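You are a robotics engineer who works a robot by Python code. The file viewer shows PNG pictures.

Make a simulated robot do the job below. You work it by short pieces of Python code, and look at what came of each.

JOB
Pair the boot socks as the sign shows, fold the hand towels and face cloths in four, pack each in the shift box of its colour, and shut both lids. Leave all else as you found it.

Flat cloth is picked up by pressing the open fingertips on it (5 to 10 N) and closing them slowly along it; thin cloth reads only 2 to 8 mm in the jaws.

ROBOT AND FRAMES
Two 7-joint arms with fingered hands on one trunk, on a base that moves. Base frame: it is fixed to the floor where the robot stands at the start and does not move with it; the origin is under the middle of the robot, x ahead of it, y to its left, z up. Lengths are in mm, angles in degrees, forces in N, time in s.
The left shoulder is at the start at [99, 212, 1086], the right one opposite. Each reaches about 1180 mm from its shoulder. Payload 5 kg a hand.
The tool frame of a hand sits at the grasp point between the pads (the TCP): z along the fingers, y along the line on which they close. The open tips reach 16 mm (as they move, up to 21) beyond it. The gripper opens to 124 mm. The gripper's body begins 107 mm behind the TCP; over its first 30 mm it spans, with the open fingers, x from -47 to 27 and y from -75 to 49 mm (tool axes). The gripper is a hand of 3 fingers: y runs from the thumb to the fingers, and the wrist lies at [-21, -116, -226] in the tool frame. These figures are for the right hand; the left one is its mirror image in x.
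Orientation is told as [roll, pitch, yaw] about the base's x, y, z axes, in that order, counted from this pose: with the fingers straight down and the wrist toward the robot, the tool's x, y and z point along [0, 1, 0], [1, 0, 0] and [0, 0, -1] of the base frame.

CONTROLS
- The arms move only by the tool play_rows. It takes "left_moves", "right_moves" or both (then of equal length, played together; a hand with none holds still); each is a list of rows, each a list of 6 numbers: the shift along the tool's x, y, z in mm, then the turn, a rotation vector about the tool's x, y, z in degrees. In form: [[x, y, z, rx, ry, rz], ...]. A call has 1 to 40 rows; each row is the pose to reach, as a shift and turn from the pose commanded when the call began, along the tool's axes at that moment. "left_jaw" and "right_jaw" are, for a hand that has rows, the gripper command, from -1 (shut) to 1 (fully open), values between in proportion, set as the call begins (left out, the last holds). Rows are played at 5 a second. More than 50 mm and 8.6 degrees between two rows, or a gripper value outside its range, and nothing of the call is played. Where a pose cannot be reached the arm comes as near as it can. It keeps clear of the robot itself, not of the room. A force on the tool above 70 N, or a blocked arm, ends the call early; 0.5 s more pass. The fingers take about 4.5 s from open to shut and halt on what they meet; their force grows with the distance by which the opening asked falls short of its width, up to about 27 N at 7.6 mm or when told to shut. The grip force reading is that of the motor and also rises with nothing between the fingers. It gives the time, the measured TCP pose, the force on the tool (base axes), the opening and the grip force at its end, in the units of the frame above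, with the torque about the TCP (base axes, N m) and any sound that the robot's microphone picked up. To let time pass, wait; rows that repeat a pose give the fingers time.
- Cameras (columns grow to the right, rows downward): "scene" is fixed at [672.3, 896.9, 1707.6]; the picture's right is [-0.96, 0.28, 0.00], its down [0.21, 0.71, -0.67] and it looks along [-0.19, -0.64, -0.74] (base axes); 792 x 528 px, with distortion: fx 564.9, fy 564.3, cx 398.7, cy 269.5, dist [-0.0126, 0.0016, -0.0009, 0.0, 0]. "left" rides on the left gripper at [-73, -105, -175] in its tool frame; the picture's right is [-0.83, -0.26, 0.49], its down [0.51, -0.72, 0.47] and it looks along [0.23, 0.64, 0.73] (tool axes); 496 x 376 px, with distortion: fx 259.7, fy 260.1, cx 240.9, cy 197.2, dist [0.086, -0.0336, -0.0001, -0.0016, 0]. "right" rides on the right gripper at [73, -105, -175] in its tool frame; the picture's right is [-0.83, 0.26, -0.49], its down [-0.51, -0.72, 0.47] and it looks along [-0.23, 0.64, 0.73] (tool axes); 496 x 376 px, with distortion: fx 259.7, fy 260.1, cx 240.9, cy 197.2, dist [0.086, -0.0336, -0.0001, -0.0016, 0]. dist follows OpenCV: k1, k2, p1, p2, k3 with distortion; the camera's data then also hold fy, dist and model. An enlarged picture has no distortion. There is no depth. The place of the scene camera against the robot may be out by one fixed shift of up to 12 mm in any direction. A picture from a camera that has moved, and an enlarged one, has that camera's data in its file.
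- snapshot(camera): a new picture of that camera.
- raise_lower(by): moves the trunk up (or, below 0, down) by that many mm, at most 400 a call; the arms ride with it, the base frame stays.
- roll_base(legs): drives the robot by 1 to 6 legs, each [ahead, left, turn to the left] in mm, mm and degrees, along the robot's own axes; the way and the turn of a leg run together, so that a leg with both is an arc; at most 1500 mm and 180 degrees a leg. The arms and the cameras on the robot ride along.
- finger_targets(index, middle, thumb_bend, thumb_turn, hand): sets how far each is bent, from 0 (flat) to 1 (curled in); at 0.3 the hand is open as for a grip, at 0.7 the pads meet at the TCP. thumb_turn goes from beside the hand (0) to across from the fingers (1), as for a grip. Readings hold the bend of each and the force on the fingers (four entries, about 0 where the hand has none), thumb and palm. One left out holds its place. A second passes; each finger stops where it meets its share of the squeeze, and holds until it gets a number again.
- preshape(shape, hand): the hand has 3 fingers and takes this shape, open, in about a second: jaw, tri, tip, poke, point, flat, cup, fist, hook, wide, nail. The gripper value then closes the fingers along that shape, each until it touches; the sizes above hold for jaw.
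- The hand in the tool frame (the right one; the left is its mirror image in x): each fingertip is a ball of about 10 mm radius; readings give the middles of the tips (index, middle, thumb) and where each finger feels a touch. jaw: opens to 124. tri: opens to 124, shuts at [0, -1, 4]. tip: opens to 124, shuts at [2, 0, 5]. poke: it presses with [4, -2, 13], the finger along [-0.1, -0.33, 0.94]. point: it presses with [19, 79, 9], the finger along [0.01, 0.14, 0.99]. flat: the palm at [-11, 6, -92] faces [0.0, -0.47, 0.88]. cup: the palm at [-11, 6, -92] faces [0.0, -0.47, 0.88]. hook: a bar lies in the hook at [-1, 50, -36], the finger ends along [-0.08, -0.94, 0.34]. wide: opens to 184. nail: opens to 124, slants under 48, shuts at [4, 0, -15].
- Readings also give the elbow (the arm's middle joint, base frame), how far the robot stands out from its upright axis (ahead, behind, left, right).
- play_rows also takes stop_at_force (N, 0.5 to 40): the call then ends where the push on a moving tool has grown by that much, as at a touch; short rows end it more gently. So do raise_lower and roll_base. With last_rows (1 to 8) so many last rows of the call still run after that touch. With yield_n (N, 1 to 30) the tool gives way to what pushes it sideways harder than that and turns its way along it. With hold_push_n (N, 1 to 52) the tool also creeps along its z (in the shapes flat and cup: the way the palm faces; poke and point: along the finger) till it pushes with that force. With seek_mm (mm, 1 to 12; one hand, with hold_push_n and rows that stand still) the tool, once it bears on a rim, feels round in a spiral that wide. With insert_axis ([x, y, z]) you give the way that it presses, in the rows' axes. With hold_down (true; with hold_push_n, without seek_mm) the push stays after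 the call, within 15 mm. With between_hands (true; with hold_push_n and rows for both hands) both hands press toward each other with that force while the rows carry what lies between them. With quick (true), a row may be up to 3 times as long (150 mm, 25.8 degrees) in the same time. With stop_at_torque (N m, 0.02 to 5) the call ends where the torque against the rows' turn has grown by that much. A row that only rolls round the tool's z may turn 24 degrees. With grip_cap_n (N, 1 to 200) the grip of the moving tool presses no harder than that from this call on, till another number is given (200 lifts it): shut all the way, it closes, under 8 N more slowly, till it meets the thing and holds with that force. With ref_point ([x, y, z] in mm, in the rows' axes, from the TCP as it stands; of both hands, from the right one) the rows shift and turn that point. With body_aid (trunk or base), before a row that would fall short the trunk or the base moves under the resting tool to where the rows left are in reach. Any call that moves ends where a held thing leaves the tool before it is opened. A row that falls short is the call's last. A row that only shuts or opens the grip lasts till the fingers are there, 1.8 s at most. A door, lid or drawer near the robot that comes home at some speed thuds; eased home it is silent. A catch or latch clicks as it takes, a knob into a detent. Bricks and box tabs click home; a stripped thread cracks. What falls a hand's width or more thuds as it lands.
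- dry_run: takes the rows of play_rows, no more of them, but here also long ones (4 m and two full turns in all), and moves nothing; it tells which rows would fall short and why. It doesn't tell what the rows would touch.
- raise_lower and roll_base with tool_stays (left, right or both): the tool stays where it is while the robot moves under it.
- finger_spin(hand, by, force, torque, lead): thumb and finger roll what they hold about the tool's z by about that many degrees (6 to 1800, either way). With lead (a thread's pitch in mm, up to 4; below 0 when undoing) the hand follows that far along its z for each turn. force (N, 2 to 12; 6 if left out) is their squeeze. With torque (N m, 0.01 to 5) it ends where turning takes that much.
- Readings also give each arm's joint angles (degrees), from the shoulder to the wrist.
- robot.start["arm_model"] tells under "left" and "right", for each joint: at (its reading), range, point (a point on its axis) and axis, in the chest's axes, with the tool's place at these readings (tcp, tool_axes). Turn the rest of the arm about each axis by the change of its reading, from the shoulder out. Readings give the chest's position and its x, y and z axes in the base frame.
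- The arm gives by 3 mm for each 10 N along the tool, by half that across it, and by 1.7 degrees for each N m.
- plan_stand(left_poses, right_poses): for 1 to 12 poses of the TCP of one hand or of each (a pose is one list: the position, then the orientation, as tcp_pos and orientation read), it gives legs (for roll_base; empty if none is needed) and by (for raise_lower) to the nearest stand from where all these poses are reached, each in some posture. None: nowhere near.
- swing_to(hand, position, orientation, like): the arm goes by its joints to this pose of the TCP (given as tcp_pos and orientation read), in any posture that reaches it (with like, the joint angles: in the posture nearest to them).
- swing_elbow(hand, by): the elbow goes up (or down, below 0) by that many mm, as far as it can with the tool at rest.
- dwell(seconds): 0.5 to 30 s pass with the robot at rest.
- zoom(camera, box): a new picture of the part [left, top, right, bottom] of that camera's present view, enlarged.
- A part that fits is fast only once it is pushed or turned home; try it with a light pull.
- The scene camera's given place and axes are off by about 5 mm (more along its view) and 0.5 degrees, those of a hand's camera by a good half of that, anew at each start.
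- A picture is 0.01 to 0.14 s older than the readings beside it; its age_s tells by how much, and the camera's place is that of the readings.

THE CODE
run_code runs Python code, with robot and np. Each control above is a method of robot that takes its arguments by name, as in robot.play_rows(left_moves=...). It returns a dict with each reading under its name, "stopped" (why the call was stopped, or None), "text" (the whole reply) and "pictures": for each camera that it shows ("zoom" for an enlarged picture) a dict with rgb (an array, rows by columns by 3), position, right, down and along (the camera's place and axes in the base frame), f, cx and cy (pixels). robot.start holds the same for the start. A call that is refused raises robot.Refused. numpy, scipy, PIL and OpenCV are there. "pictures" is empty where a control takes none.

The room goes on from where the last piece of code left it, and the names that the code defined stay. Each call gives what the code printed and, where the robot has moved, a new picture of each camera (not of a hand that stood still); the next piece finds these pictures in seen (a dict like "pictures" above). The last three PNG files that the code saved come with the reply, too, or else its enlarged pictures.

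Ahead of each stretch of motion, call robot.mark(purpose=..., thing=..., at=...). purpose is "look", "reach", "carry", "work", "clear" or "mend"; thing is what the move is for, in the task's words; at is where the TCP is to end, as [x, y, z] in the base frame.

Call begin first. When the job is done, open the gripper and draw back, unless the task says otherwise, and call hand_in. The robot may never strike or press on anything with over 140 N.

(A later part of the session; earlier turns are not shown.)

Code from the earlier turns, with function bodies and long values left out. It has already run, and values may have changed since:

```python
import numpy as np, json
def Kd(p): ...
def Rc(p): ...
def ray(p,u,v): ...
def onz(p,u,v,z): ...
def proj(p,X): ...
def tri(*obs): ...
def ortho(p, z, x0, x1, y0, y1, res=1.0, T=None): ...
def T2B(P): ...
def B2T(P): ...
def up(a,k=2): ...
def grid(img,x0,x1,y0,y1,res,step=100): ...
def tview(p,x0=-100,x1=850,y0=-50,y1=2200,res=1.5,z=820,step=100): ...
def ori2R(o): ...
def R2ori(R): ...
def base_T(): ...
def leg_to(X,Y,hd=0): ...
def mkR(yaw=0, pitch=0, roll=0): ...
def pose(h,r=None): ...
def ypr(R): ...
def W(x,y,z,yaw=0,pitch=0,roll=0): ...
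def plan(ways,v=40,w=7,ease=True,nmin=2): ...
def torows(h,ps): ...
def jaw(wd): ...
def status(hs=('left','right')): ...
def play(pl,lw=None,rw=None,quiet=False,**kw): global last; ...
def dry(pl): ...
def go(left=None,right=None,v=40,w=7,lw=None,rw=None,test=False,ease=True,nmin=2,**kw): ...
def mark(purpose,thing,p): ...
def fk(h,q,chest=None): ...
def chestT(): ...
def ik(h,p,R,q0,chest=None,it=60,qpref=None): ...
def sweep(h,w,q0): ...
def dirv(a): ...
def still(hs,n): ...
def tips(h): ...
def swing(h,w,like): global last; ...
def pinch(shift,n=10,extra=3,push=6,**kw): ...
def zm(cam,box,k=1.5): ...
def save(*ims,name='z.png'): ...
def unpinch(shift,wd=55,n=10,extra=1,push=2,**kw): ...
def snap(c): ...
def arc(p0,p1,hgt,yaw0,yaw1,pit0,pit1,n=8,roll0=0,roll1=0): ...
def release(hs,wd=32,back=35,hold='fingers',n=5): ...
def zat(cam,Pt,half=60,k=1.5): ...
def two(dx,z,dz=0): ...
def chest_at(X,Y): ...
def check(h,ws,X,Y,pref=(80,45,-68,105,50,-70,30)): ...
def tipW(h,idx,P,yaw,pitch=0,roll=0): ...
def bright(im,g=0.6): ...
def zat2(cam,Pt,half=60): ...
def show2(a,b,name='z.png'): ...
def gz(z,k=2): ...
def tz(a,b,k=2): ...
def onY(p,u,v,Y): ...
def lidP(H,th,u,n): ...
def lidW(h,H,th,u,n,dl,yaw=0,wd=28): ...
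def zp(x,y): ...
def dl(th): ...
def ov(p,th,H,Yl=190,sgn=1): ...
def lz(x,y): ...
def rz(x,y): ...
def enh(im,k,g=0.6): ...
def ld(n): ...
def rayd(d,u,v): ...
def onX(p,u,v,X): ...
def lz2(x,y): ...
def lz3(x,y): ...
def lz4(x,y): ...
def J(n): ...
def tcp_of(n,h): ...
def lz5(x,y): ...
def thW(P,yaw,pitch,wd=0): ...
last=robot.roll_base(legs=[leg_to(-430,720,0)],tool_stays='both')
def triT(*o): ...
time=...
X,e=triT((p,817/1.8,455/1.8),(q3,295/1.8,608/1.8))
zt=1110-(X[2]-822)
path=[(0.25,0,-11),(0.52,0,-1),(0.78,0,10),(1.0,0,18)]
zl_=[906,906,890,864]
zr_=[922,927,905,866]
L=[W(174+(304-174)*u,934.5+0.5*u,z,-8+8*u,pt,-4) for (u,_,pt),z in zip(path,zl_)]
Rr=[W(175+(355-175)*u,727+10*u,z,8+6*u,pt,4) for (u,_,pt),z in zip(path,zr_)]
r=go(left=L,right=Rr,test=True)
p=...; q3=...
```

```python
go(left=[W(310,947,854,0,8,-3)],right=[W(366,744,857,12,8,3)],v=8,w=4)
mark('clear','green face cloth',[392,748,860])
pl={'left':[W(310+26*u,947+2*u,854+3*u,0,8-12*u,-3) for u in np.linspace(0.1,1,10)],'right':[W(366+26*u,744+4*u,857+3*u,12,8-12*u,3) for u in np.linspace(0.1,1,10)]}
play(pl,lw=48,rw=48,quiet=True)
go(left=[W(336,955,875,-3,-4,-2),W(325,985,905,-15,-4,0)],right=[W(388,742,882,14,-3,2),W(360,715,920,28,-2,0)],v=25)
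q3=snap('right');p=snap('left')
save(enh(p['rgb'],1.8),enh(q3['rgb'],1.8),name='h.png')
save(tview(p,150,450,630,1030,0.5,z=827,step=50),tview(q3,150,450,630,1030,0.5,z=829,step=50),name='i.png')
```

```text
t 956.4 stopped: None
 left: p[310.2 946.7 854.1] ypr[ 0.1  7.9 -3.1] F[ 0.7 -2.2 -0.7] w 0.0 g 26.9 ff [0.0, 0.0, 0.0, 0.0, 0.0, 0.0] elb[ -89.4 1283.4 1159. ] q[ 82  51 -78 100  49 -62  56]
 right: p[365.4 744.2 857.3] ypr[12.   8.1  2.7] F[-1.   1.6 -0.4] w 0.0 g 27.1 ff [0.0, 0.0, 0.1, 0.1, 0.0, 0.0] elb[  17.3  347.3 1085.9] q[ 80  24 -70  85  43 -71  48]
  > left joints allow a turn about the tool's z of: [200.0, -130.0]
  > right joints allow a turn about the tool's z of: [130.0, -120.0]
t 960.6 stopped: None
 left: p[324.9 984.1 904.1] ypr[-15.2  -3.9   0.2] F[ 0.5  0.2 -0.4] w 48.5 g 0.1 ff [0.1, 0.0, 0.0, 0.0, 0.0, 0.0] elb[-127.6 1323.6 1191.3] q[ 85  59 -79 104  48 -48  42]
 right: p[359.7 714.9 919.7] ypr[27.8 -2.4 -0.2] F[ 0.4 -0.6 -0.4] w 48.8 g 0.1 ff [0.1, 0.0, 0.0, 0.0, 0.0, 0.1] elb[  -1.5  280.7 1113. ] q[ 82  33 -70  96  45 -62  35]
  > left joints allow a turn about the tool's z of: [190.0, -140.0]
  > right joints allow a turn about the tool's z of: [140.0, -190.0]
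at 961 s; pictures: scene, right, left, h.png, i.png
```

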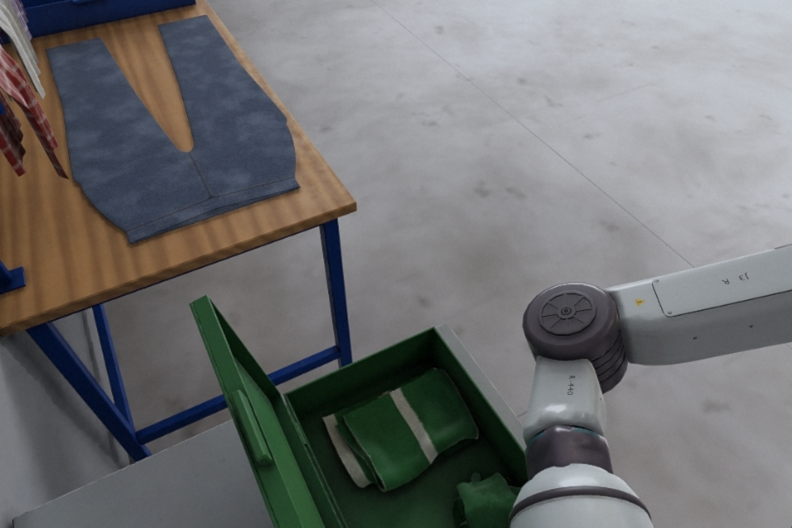

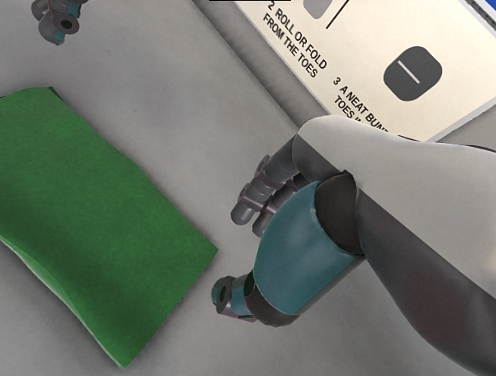

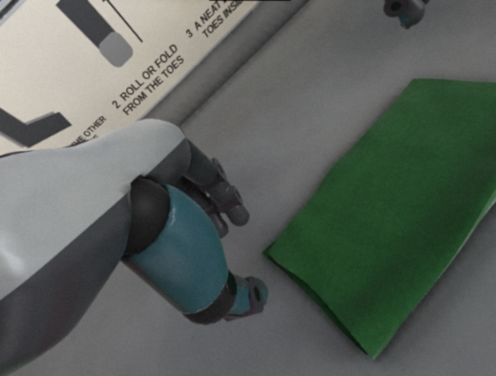

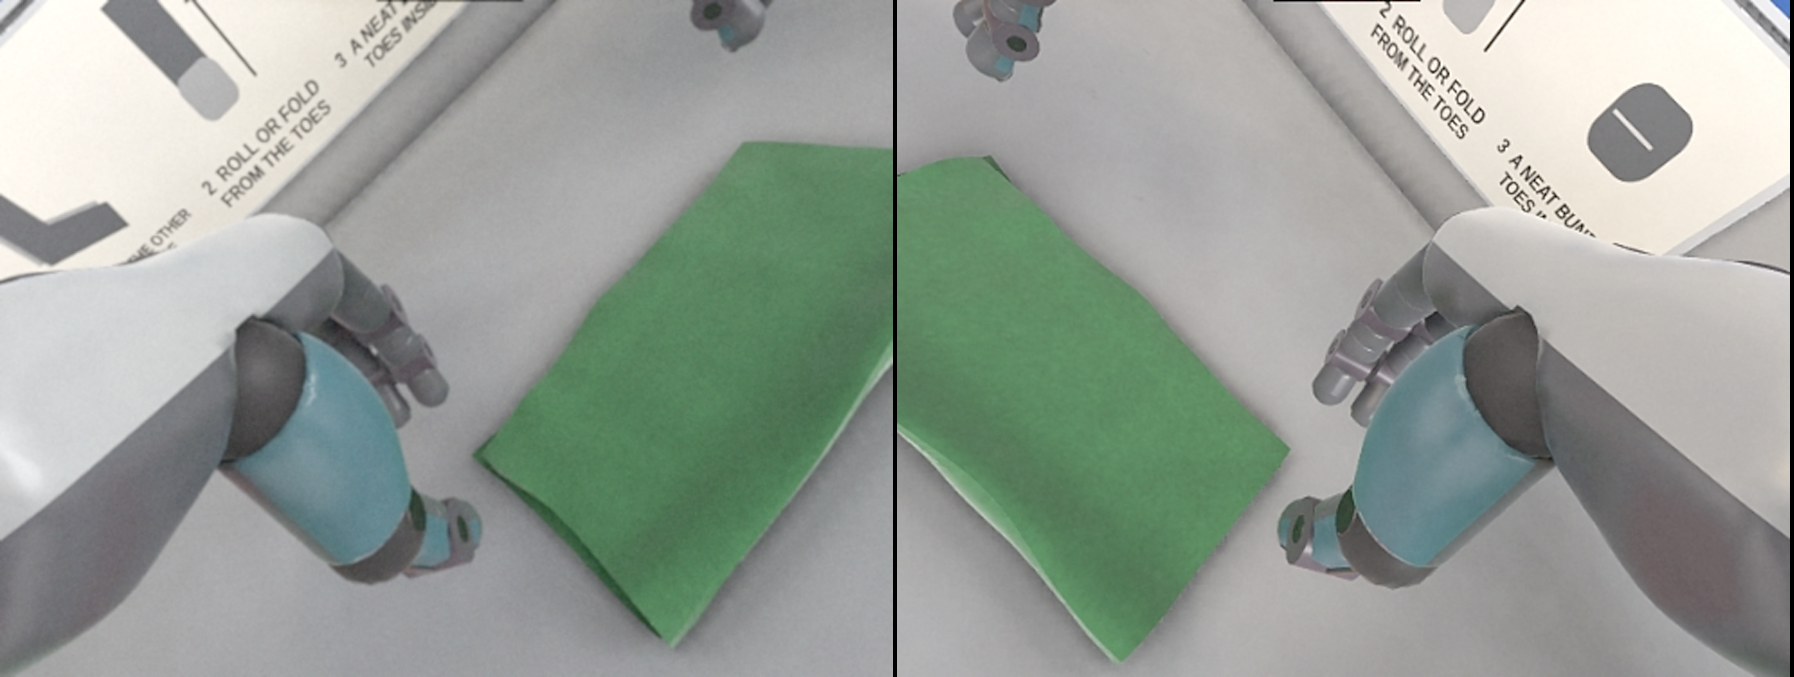

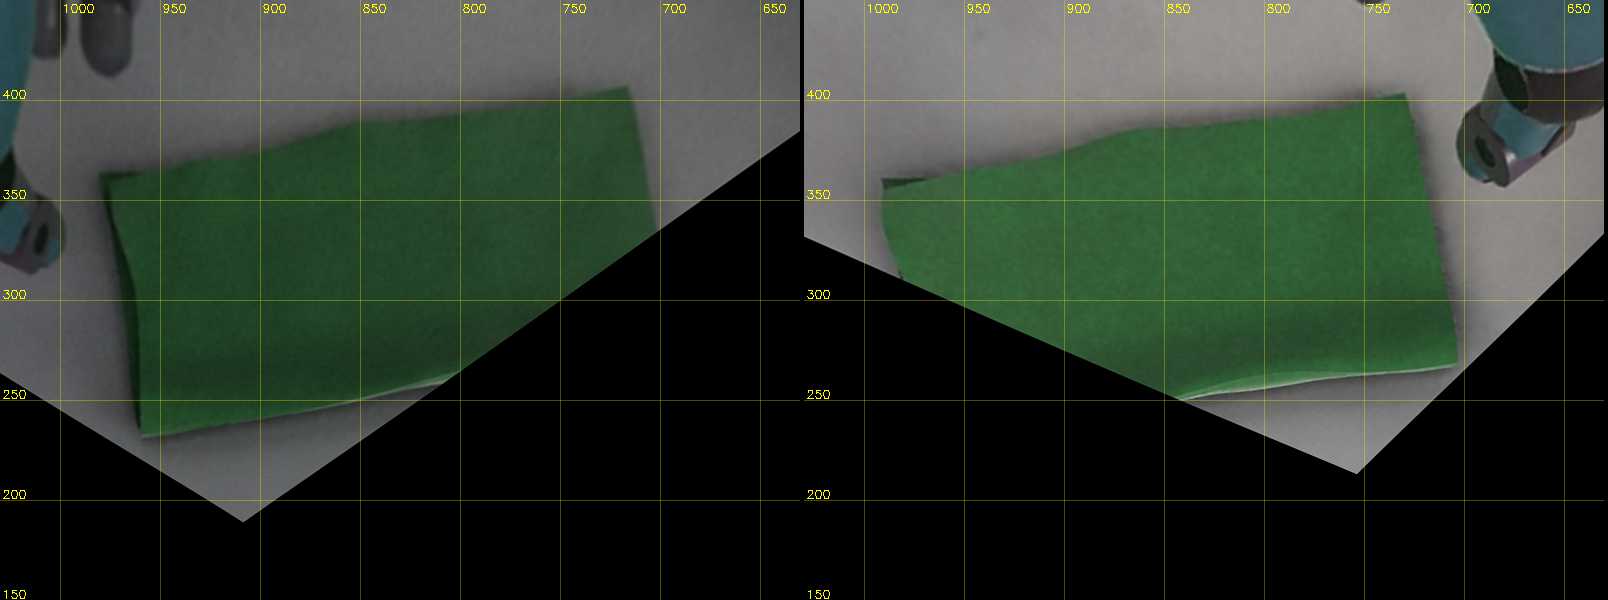

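```python
Rr=[W(335,790,915,65,-2),W(314,846,880,99,-1)]
L=[W(315,1040,950,-40,-6),W(308,1095,1000,-65,-8)]
r=go(left=L,right=Rr,test=True); print(r['text'][:40])
if 'every row' in r['text']:
    mark('reach','green face cloth',[314,847,842])
    go(left=L,right=Rr,v=35,w=8,rw=60)
    q3=snap('right');p=snap('left'); print(tips('right'))
    save(tview(p,150,450,630,1030,0.5,z=827,step=50),tview(q3,150,450,630,1030,0.5,z=829,step=50),name='i.png')
```

```text
dry 12 rows: every row is in reach
left fingertips at the last pose, as now bent (base frame): [[481.0, 1397.0, 1000.0], [500.0, 1411.0, 1000.0], [446.0, 1456.0, 993.0]]
right fingertips at the last pose, as now bent (base frame): [[505.0, 1216.0, 876.0], [529.0, 1225.0, 876.0], [539.0, 1155.0, 876.0]]
every row is in reach
left fingertips at
t 963.2 stopped: None
 left: p[ 307.9 1095.3 1001.2] ypr[-64.7  -8.1   0.4] F[ 0.5 -0.2 -1. ] w 48.5 g 0.0 ff [0.1, 0.1, 0.0, 0.0, 0.0, 0.1] elb[-163.1 1353.  1230.9] q[ 89  65 -72  87 117 -58 -56]
 right: p[313.8 847.1 880.6] ypr[99.  -1.4 -0.1] F[-0.1  0.1  0.2] w 59.1 g 0.0 ff [0.0, 0.1, 0.0, 0.1, 0.1, 0.1] elb[  50.   407.8 1112. ] q[ 85  16 -72  71  94 -66 -54]
  > left joints allow a turn about the tool's z of: [130.0, -200.0]
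  > right joints allow a turn about the tool's z of: [210.0, -120.0]
[[299.  884.5 876.4]
 [323.6 889.7 876.7]
 [320.5 806.6 876.4]]
at 963 s; pictures: scene, right, left, i.png
```

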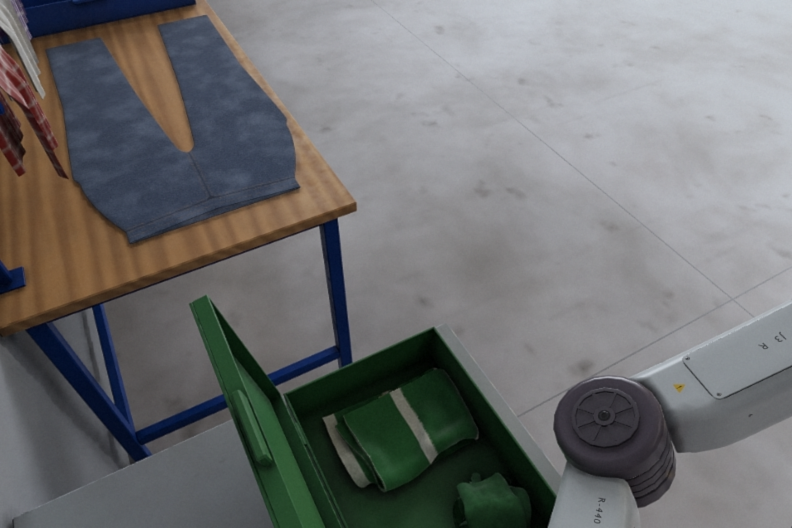

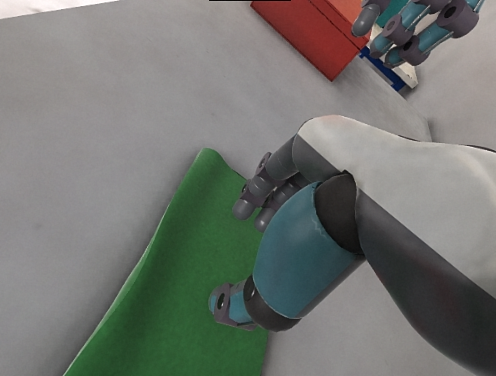

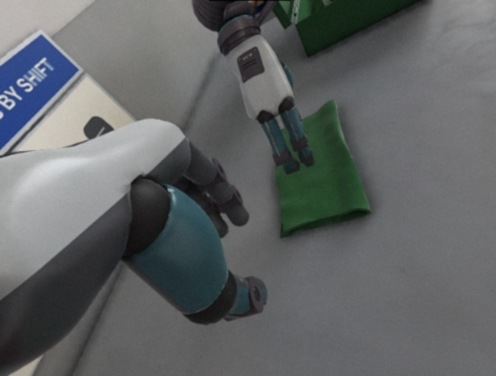

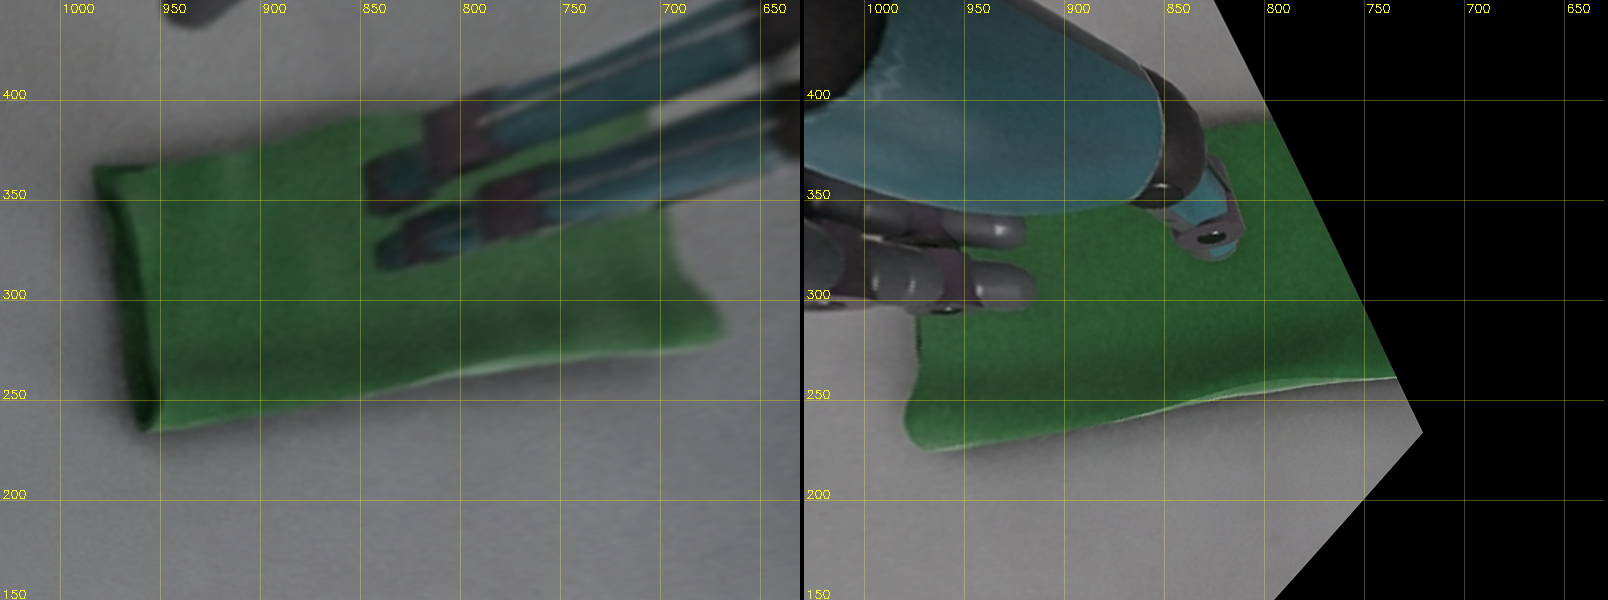

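```python
go(right=[W(314,845,849,99,-1)],v=22,quiet=True)
play(still(['right'],5),hold_push_n=8,quiet=True)
pinch({'right':0},n=11,extra=3,push=8)
mark('work','green face cloth',[314,845,990])
go(right=[W(314,845,900,99,-1)],v=14)
q3=snap('right');p=snap('left')
save(enh(zat('left',[314,860,860],80,1),1.8,0.8),enh(q3['rgb'],1.8),name='h.png')
```

```text
t 968.7 stopped: None
 right: p[314.5 843.7 842.5] ypr[99.  -0.8  0. ] F[ 1.7 -2.5  8. ] w 0.0 g 27.3 ff [0.0, 0.0, 0.1, 0.0, 0.0, 0.0] elb[  44.7  415.2 1099. ] q[ 83  15 -73  68  93 -65 -57]
  > left_mean force: [0.57, 0.21, -0.87]
  > right_mean force: [0.26, -0.45, 7.99]
  > right joints allow a turn about the tool's z of: [220.0, -110.0]
t 970.6 stopped: None
 right: p[313.9 846.1 896.1] ypr[99.  -1.   0.2] F[-0.1  0.  -0.6] w 0.0 g 26.7 ff [0.0, 0.0, 0.0, 0.1, 0.0, 0.0] elb[  52.   407.3 1119. ] q[ 85  16 -72  72  94 -68 -53]
  > right joints allow a turn about the tool's z of: [210.0, -120.0]
at 971 s; pictures: scene, right, h.png
```

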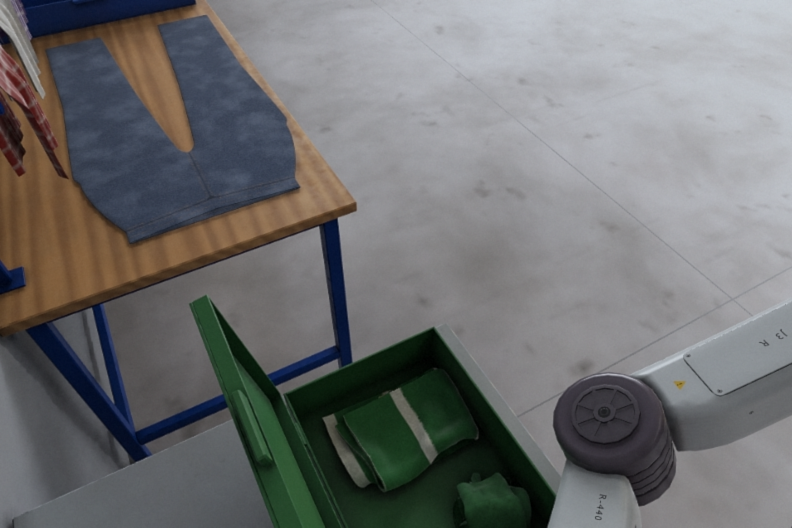

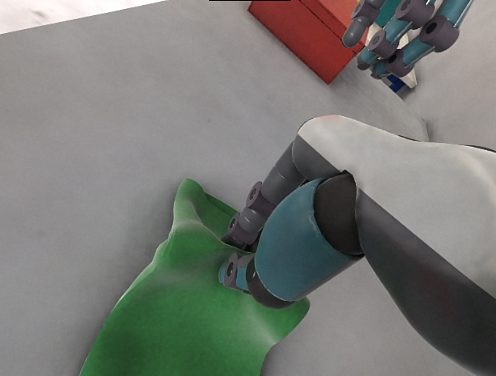

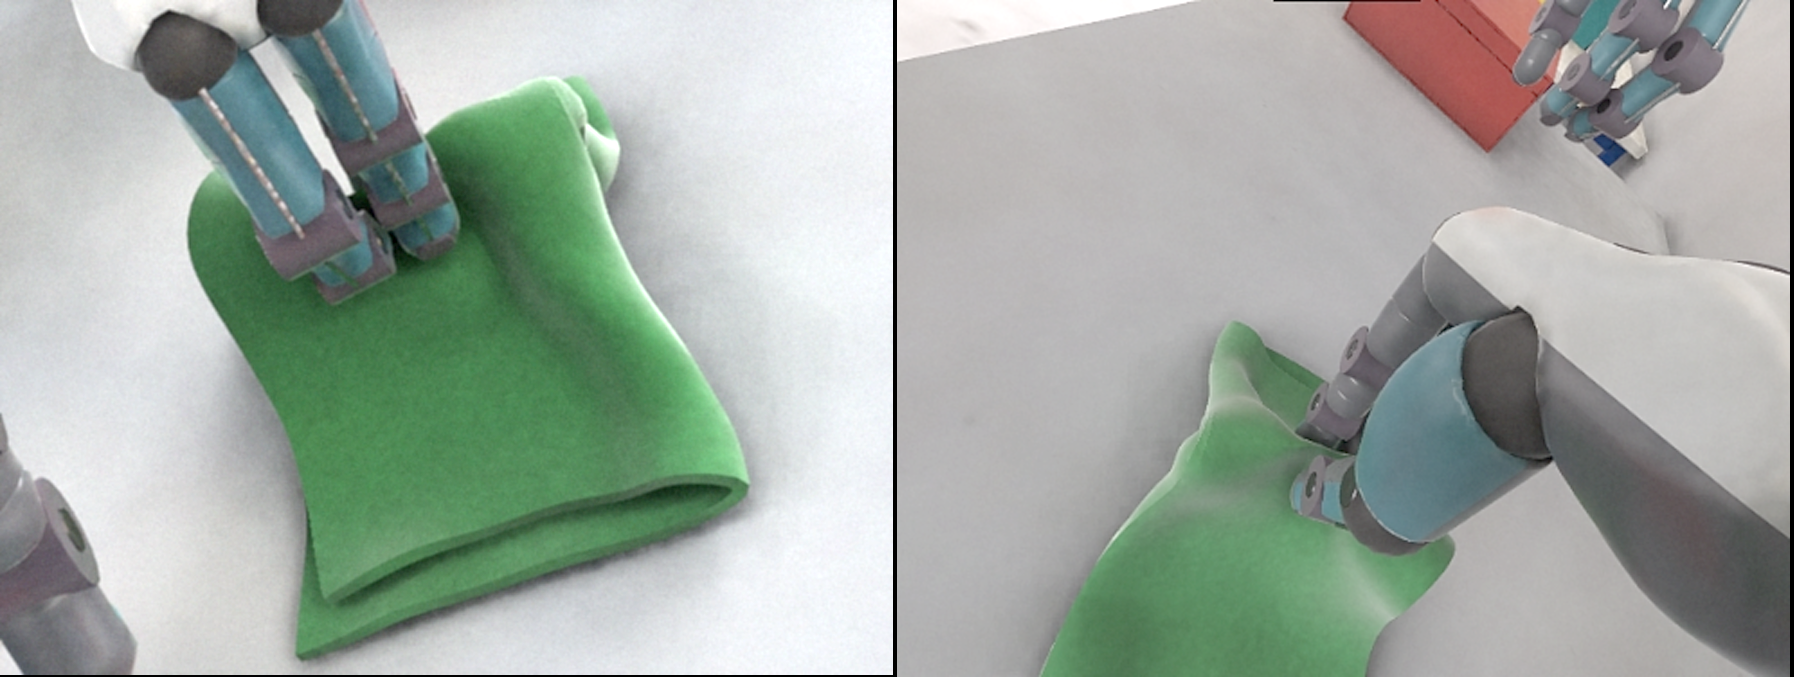

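```python
save(tview(p,150,450,700,1030,0.5,z=824,step=50),enh(zm('right',[140,170,330,376],1),1.6,0.8),name='i.png')
print(last['right_fingertips'],last['right_width']); print([l for l in last['text'].split('\n') if 'right' in l and ('touch' in l or 'finger' in l)])
```

```text
[[8.0, 3.3, 5.2], [-12.3, 3.3, 4.4], [0.0, -19.8, 4.0]] 0.0
['right_finger forces: [0.0, 0.0, 0.0, 0.1, 0.0, 0.0]', 'right_fingertips: [[8.0, 3.3, 5.2], [-12.3, 3.3, 4.4], [0.0, -19.8, 4.0]]']
at 971 s; pictures: i.png
```

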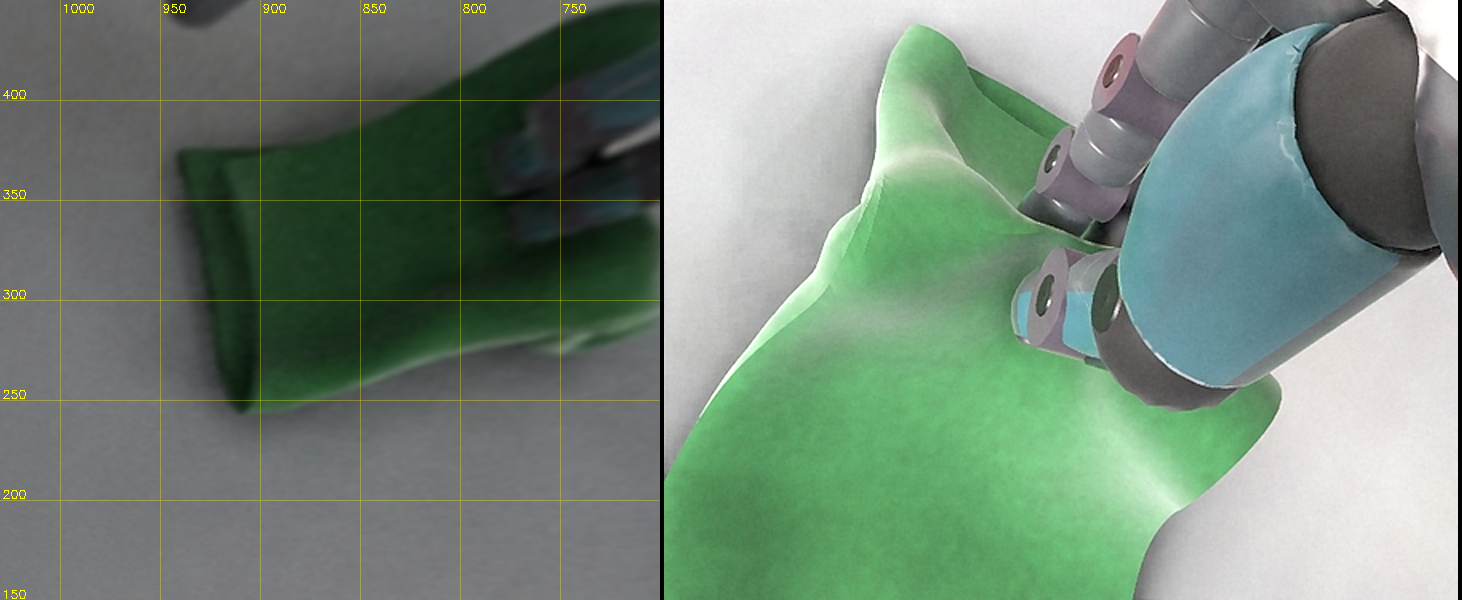

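```python
go(right=[W(318,847,950,97,-1),W(345,857,1000,92,-2),W(362,865,1015,90,-3)],v=16)
time.sleep(2)
q3=snap('right');p=snap('left')
save(enh(zat('left',[360,860,950],80,1),1.8,0.8),enh(zm('right',[120,180,378,376],1),1.8,0.8),name='h.png')
```

```text
t 972.8 stopped: None
 right: p[ 361.7  865.  1015. ] ypr[90.1 -2.9  0. ] F[ 0.4  0.2 -0.7] w 0.0 g 26.4 ff [0.1, 0.1, 0.1, 0.0, 0.0, 0.1] elb[  76.8  422.2 1178. ] q[ 93  14 -69  69  94 -69 -43]
  > right joints allow a turn about the tool's z of: [220.0, -70.0]
at 974 s; pictures: scene, right, h.png
```

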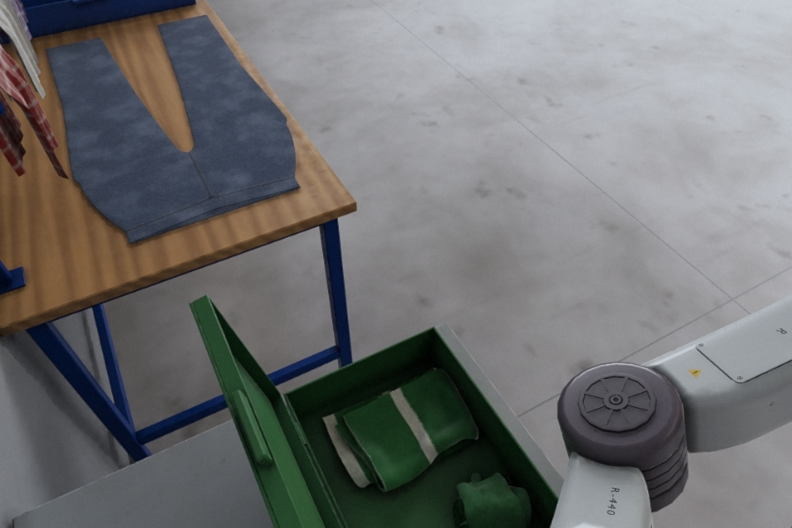

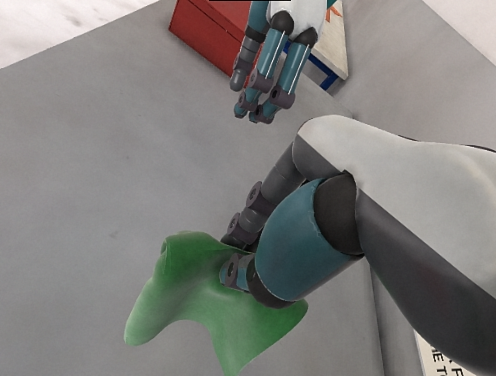

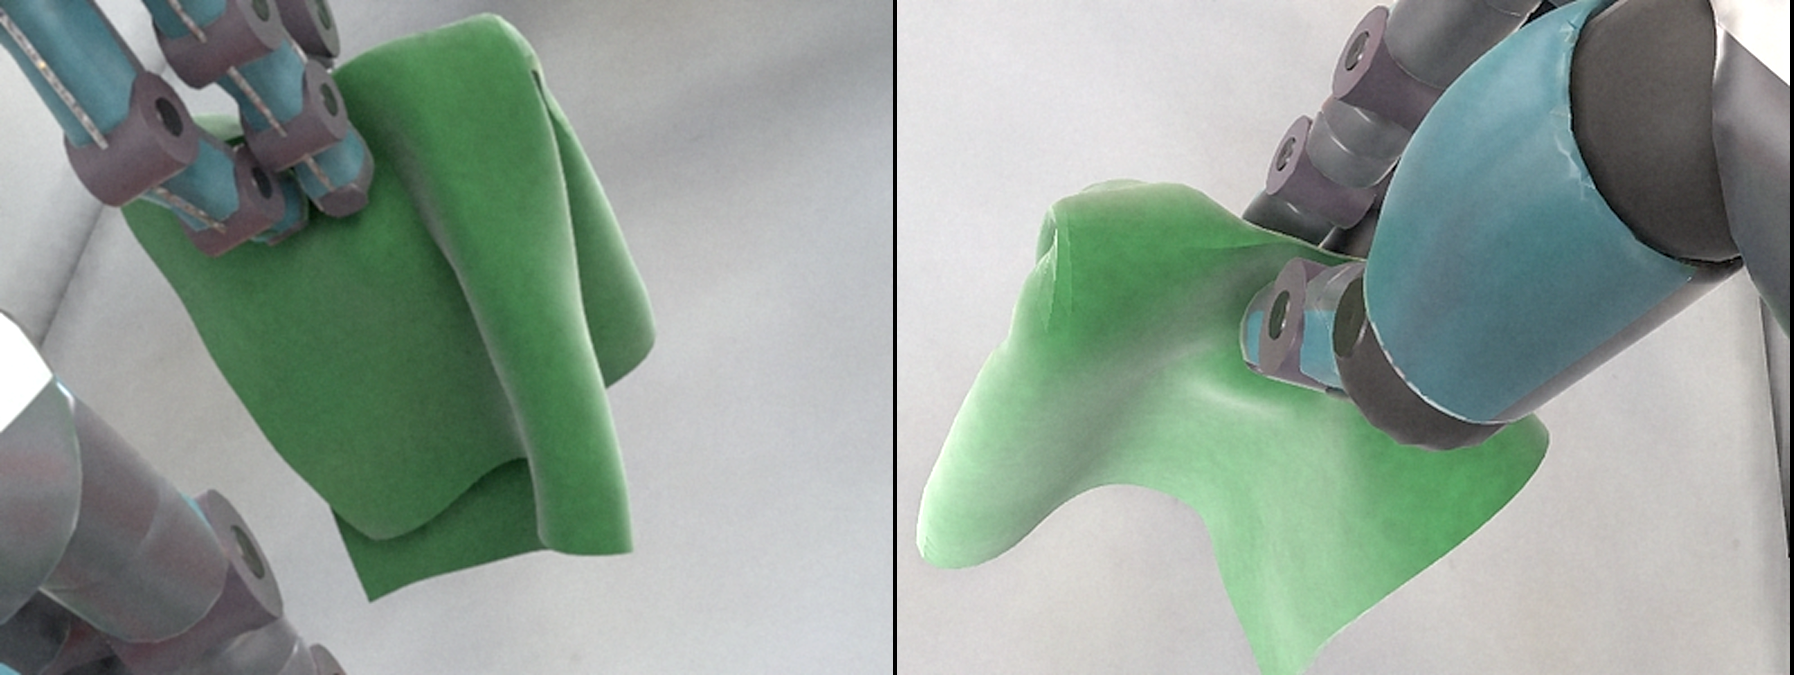

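```python
Rr=[W(300,760,1012,90,-4),W(262,650,1002,90,-5),W(256,545,990,90,-6)]
L=[W(290,1020,1010,-70,-10),W(265,910,1015,-75,-12),W(250,790,1015,-80,-14)]
R2=[W(256,450,978,90,-9),W(256,390,948,90,-14),W(256,342,903,90,-20),W(256,305,878,90,-24),W(256,290,864,90,-25)]
r=go(right=Rr+R2,test=True); print(r['text'][:40])
r2=go(left=L,right=Rr,test=True); print(r2['text'][:40])
if 'every row' in r['text'] and 'every row' in r2['text']:
    mark('carry','green face cloth',R2[-1][0])
    go(left=L,right=Rr,v=20,w=4)
    q3=snap('right');p=snap('left')
    save(enh(zat('left',[256,500,930],100,1),1.8,0.8),enh(q3['rgb'],1.8,0.8),name='h.png')
```

```text
dry 18 rows: every row is in reach
right fingertips at the last pose, as now bent (base frame): [[580.0, 634.0, 860.0], [600.0, 639.0, 860.0], [593.0, 616.0, 851.0]]
every row is in reach
right fingertips a
dry 11 rows: every row is in reach
left fingertips at the last pose, as now bent (base frame): [[483.0, 1084.0, 1019.0], [505.0, 1093.0, 1019.0], [464.0, 1149.0, 1004.0]]
right fingertips at the last pose, as now bent (base frame): [[526.0, 882.0, 984.0], [546.0, 886.0, 984.0], [539.0, 862.0, 983.0]]
every row is in reach
left fingertips at
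t 978.6 stopped: None
 left: p[ 251.1  790.5 1015.6] ypr[-79.7 -14.1  -0.1] F[ 0.4 -0.1 -0.7] w 48.5 g 0.0 ff [0.1, 0.1, 0.0, 0.1, 0.0, 0.1] elb[ -63.9 1278.8 1206.8] q[ 92  50 -77 103 109 -48 -40]
 right: p[256.1 544.6 988.9] ypr[89.8 -5.9 -0.2] F[ 0.4  0.4 -0.5] w 0.0 g 26.9 ff [0.0, 0.1, 0.1, 0.1, 0.1, 0.0] elb[ -86.5  155.2 1161.2] q[ 81  51 -61  96 106 -70 -55]
  > left joints allow a turn about the tool's z of: [150.0, -180.0]
  > right joints allow a turn about the tool's z of: [200.0, -130.0]
at 979 s; pictures: scene, right, left, h.png
```

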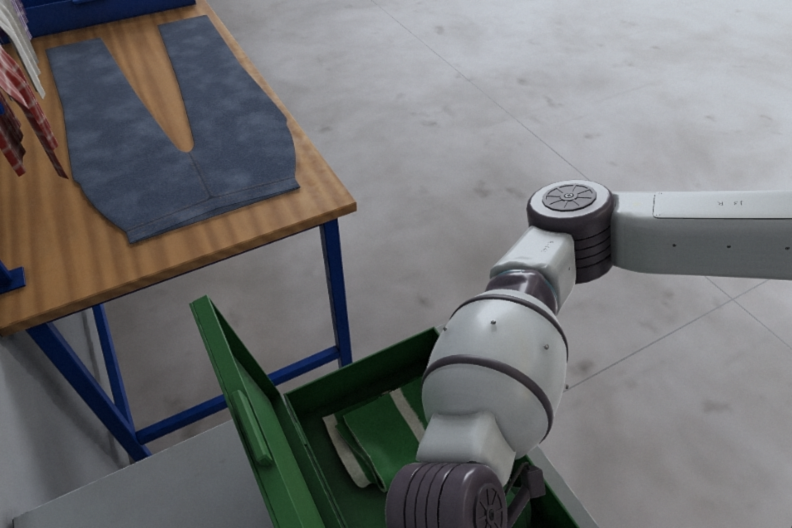

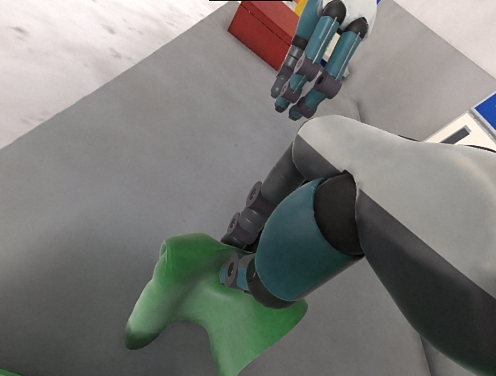

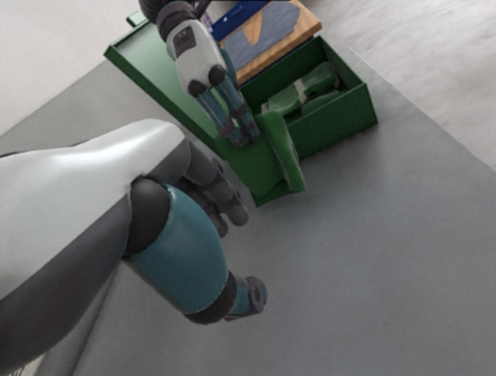

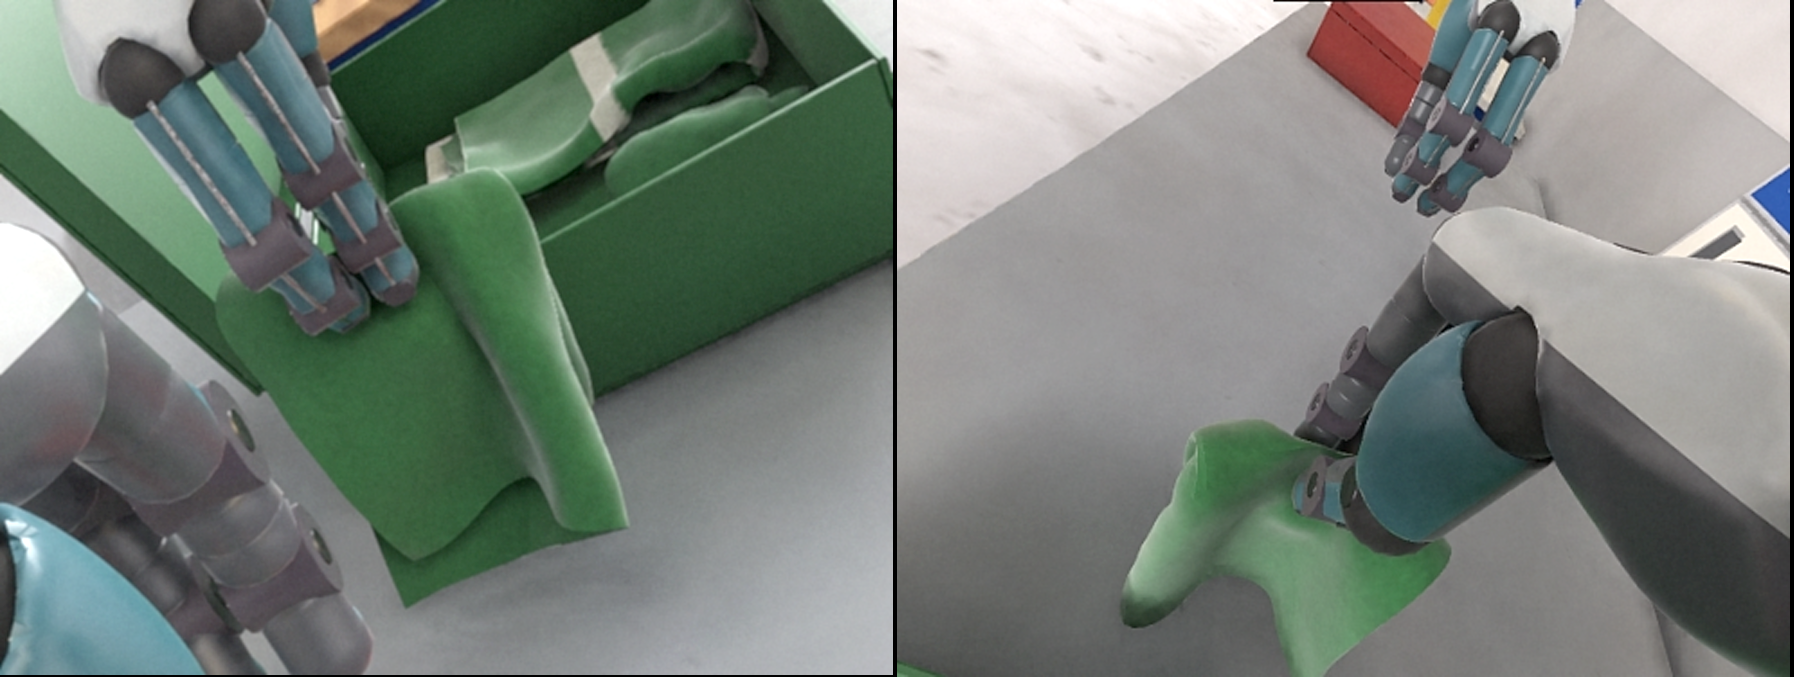

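```python
L=[W(245,720,1030,-82,-10),W(240,660,1045,-84,-6),W(236,610,1055,-86,-2)]
r=go(left=L,right=R2[:3],test=True); print(r['text'][:40])
if 'every row' in r['text']:
    go(left=L,right=R2[:3],v=13,w=4)
    q3=snap('right');p=snap('left')
    save(enh(zat('left',[256,380,880],100,1),1.8,0.7),enh(q3['rgb'],1.8,0.7),name='h.png')
```

```text
dry 8 rows: every row is in reach
left fingertips at the last pose, as now bent (base frame): [[503.0, 904.0, 1051.0], [526.0, 910.0, 1051.0], [491.0, 972.0, 1051.0]]
right fingertips at the last pose, as now bent (base frame): [[569.0, 685.0, 899.0], [589.0, 691.0, 899.0], [582.0, 667.0, 892.0]]
every row is in reach
left fingertips at
t 984.2 stopped: None
 left: p[ 235.5  609.6 1054.7] ypr[-86.4  -2.   -0. ] F[ 0.7 -0.2 -0.8] w 48.5 g 0.1 ff [0.1, 0.2, 0.0, 0.0, 0.0, 0.0] elb[  54.3 1131.9 1258.2] q[104  29 -85  98  98 -56 -22]
 right: p[255.4 343.5 903.1] ypr[ 90.1 -20.1   0.5] F[0.  0.2 0. ] w 0.0 g 27.1 ff [0.0, 0.1, 0.0, 0.0, 0.0, 0.0] elb[-158.7  116.8 1134.1] q[ 68  58 -52  74 127 -79 -90]
  > left joints allow a turn about the tool's z of: [150.0, -180.0]
  > right joints allow a turn about the tool's z of: [230.0, -100.0]
at 984 s; pictures: scene, right, left, h.png
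```

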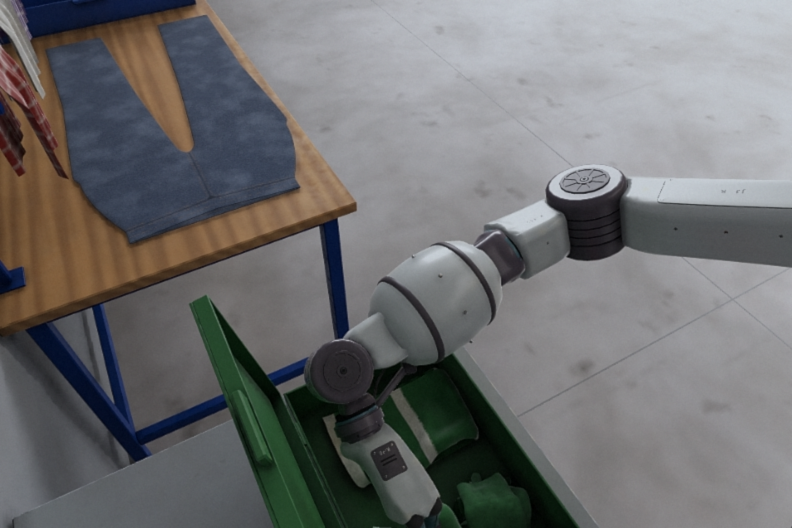

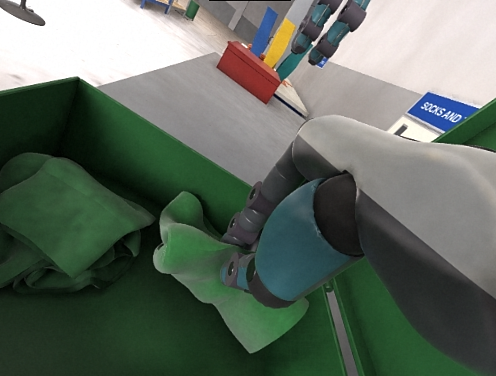

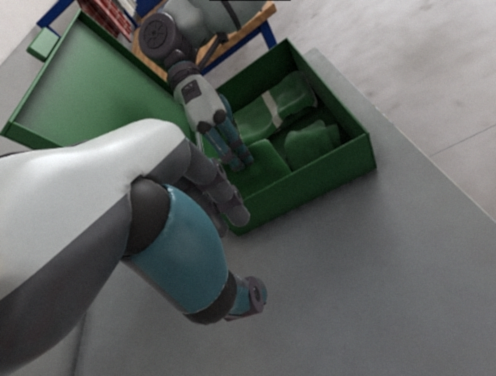

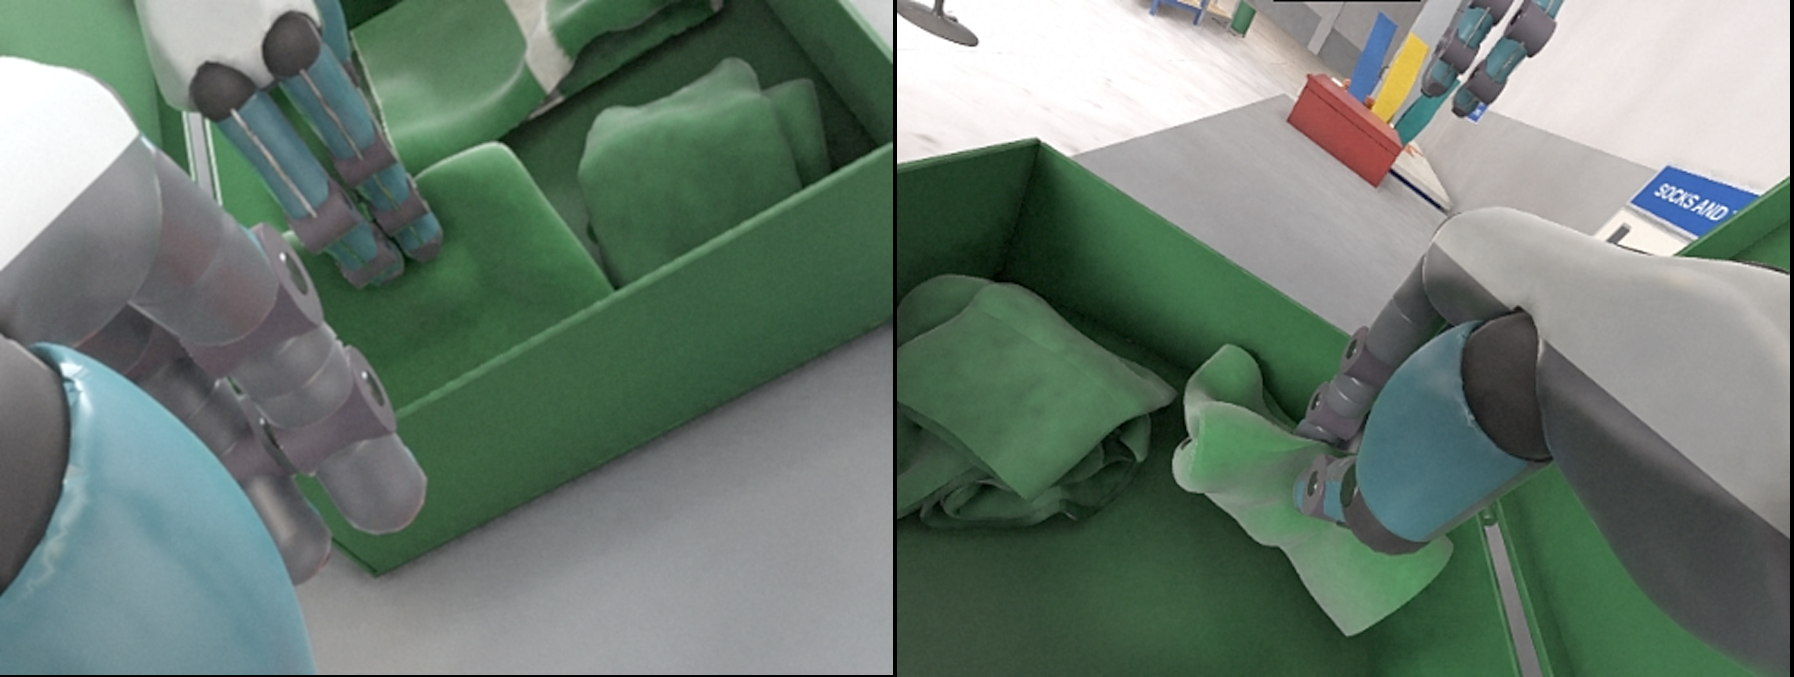

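```python
zr=robot.zoom(camera='right',box=[130,180,370,362])['pictures']['zoom']
save(enh(zr['rgb'],2.0,0.7),enh(zm('scene',[360,440,480,528],1),1.3,0.6),name='k.png')
for z in (890,870,850,835): print(B2T(onz(q3,453/1.8,632/1.8,z)).round(),B2T(onz(q3,553/1.8,545/1.8,z)).round(),B2T(onz(q3,335/1.8,348/1.8,z)).round())
```

```text
[277. 279. 890.] [333. 342. 890.] [194. 395. 890.]
[290. 293. 870.] [354. 364. 870.] [196. 425. 870.]
[302. 306. 850.] [375. 386. 850.] [197. 454. 850.]
[312. 316. 835.] [390. 402. 835.] [198. 476. 835.]
at 984 s; pictures: none, as the robot has not moved
```

View k.png

```text
The path k.png is not an absolute path, it should start with `/`. Maybe you meant /k.png?
```

```python
import os; print(os.getcwd())
save(enh(zr['rgb'],2.0,0.7),enh(zm('scene',[360,440,480,528],1),1.3,0.6),name='k2.png')
```

```text
/workdir/runs/start0
at 984 s; pictures: none, as the robot has not moved
```

View /workdir/runs/start0/k2.png

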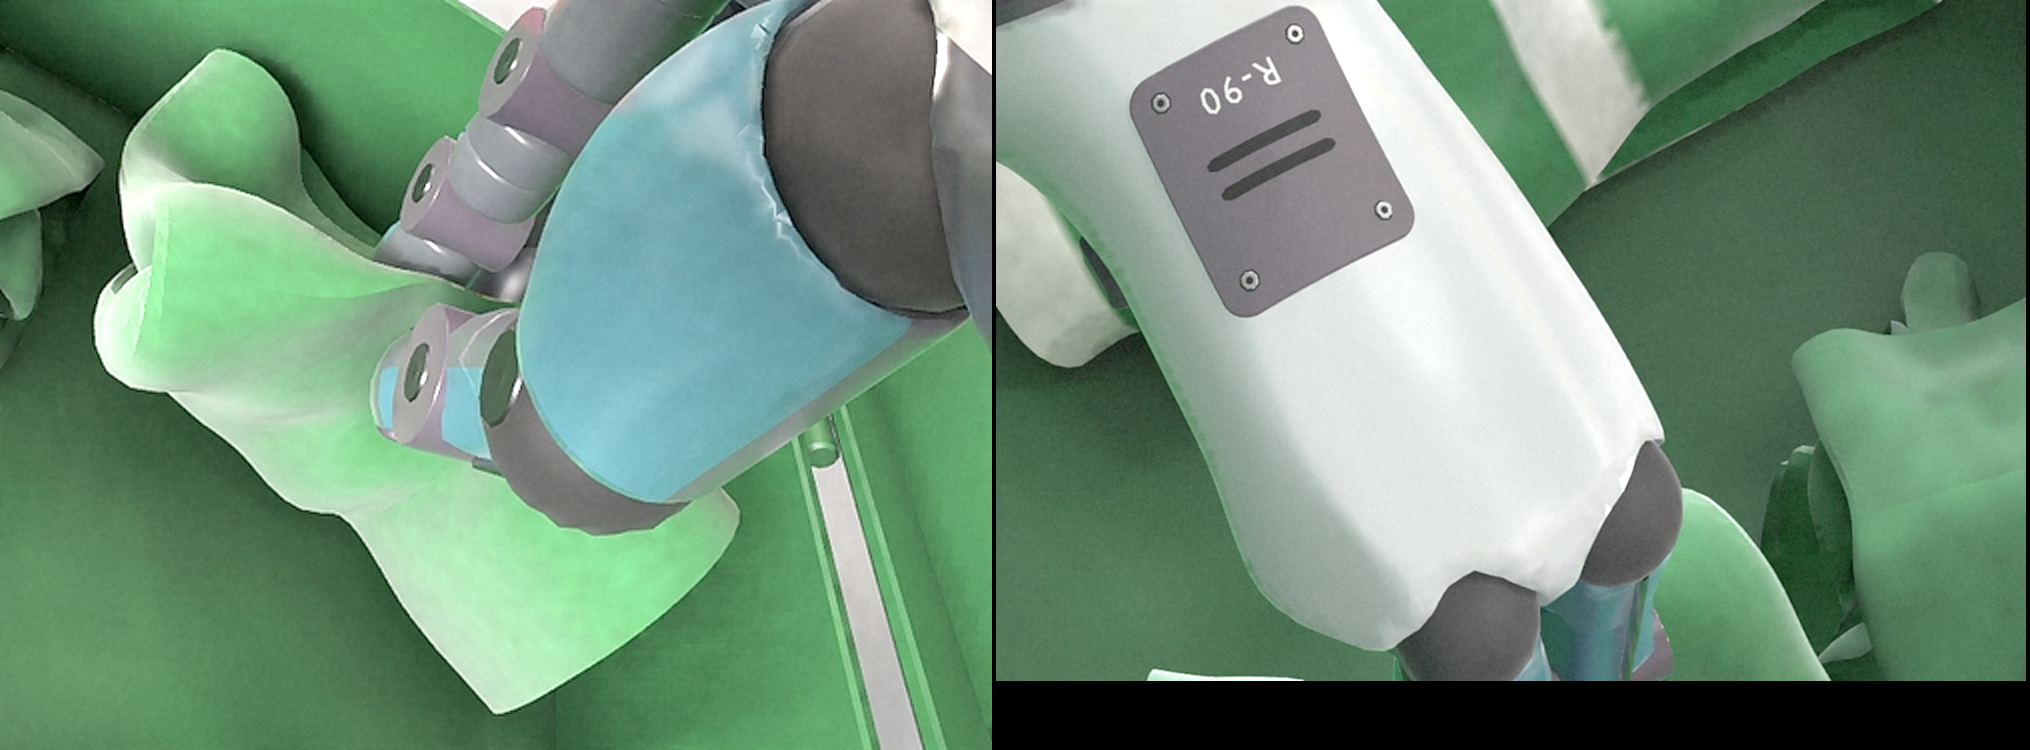

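```python
R3=[W(256,310,886,90,-23),W(256,285,872,90,-25),W(256,274,864,90,-25)]
r=go(right=R3,test=True); print(r['text'][:40])
if 'every row' in r['text']:
    go(right=R3,v=11,w=4)
    q3=snap('right');p=snap('left')
    save(enh(zat('left',[256,330,850],70,1),1.8,0.7),enh(zm('right',[100,150,398,376],1),1.8,0.7),name='p1.png')
```

```text
dry 4 rows: every row is in reach
right fingertips at the last pose, as now bent (base frame): [[585.0, 618.0, 860.0], [605.0, 624.0, 860.0], [598.0, 600.0, 852.0]]
every row is in reach
right fingertips a
t 986.3 stopped: None
 right: p[256.1 273.3 863.9] ypr[ 89.8 -24.9  -0.3] F[ 0.4  0.6 -0.2] w 0.0 g 26.7 ff [0.1, 0.0, 0.0, 0.0, 0.1, 0.0] elb[-152.8  128.1 1118.1] q[  66   56  -50   59  132  -87 -101]
  > right joints allow a turn about the tool's z of: [80.0, -80.0]
at 986 s; pictures: scene, right, p1.png
```

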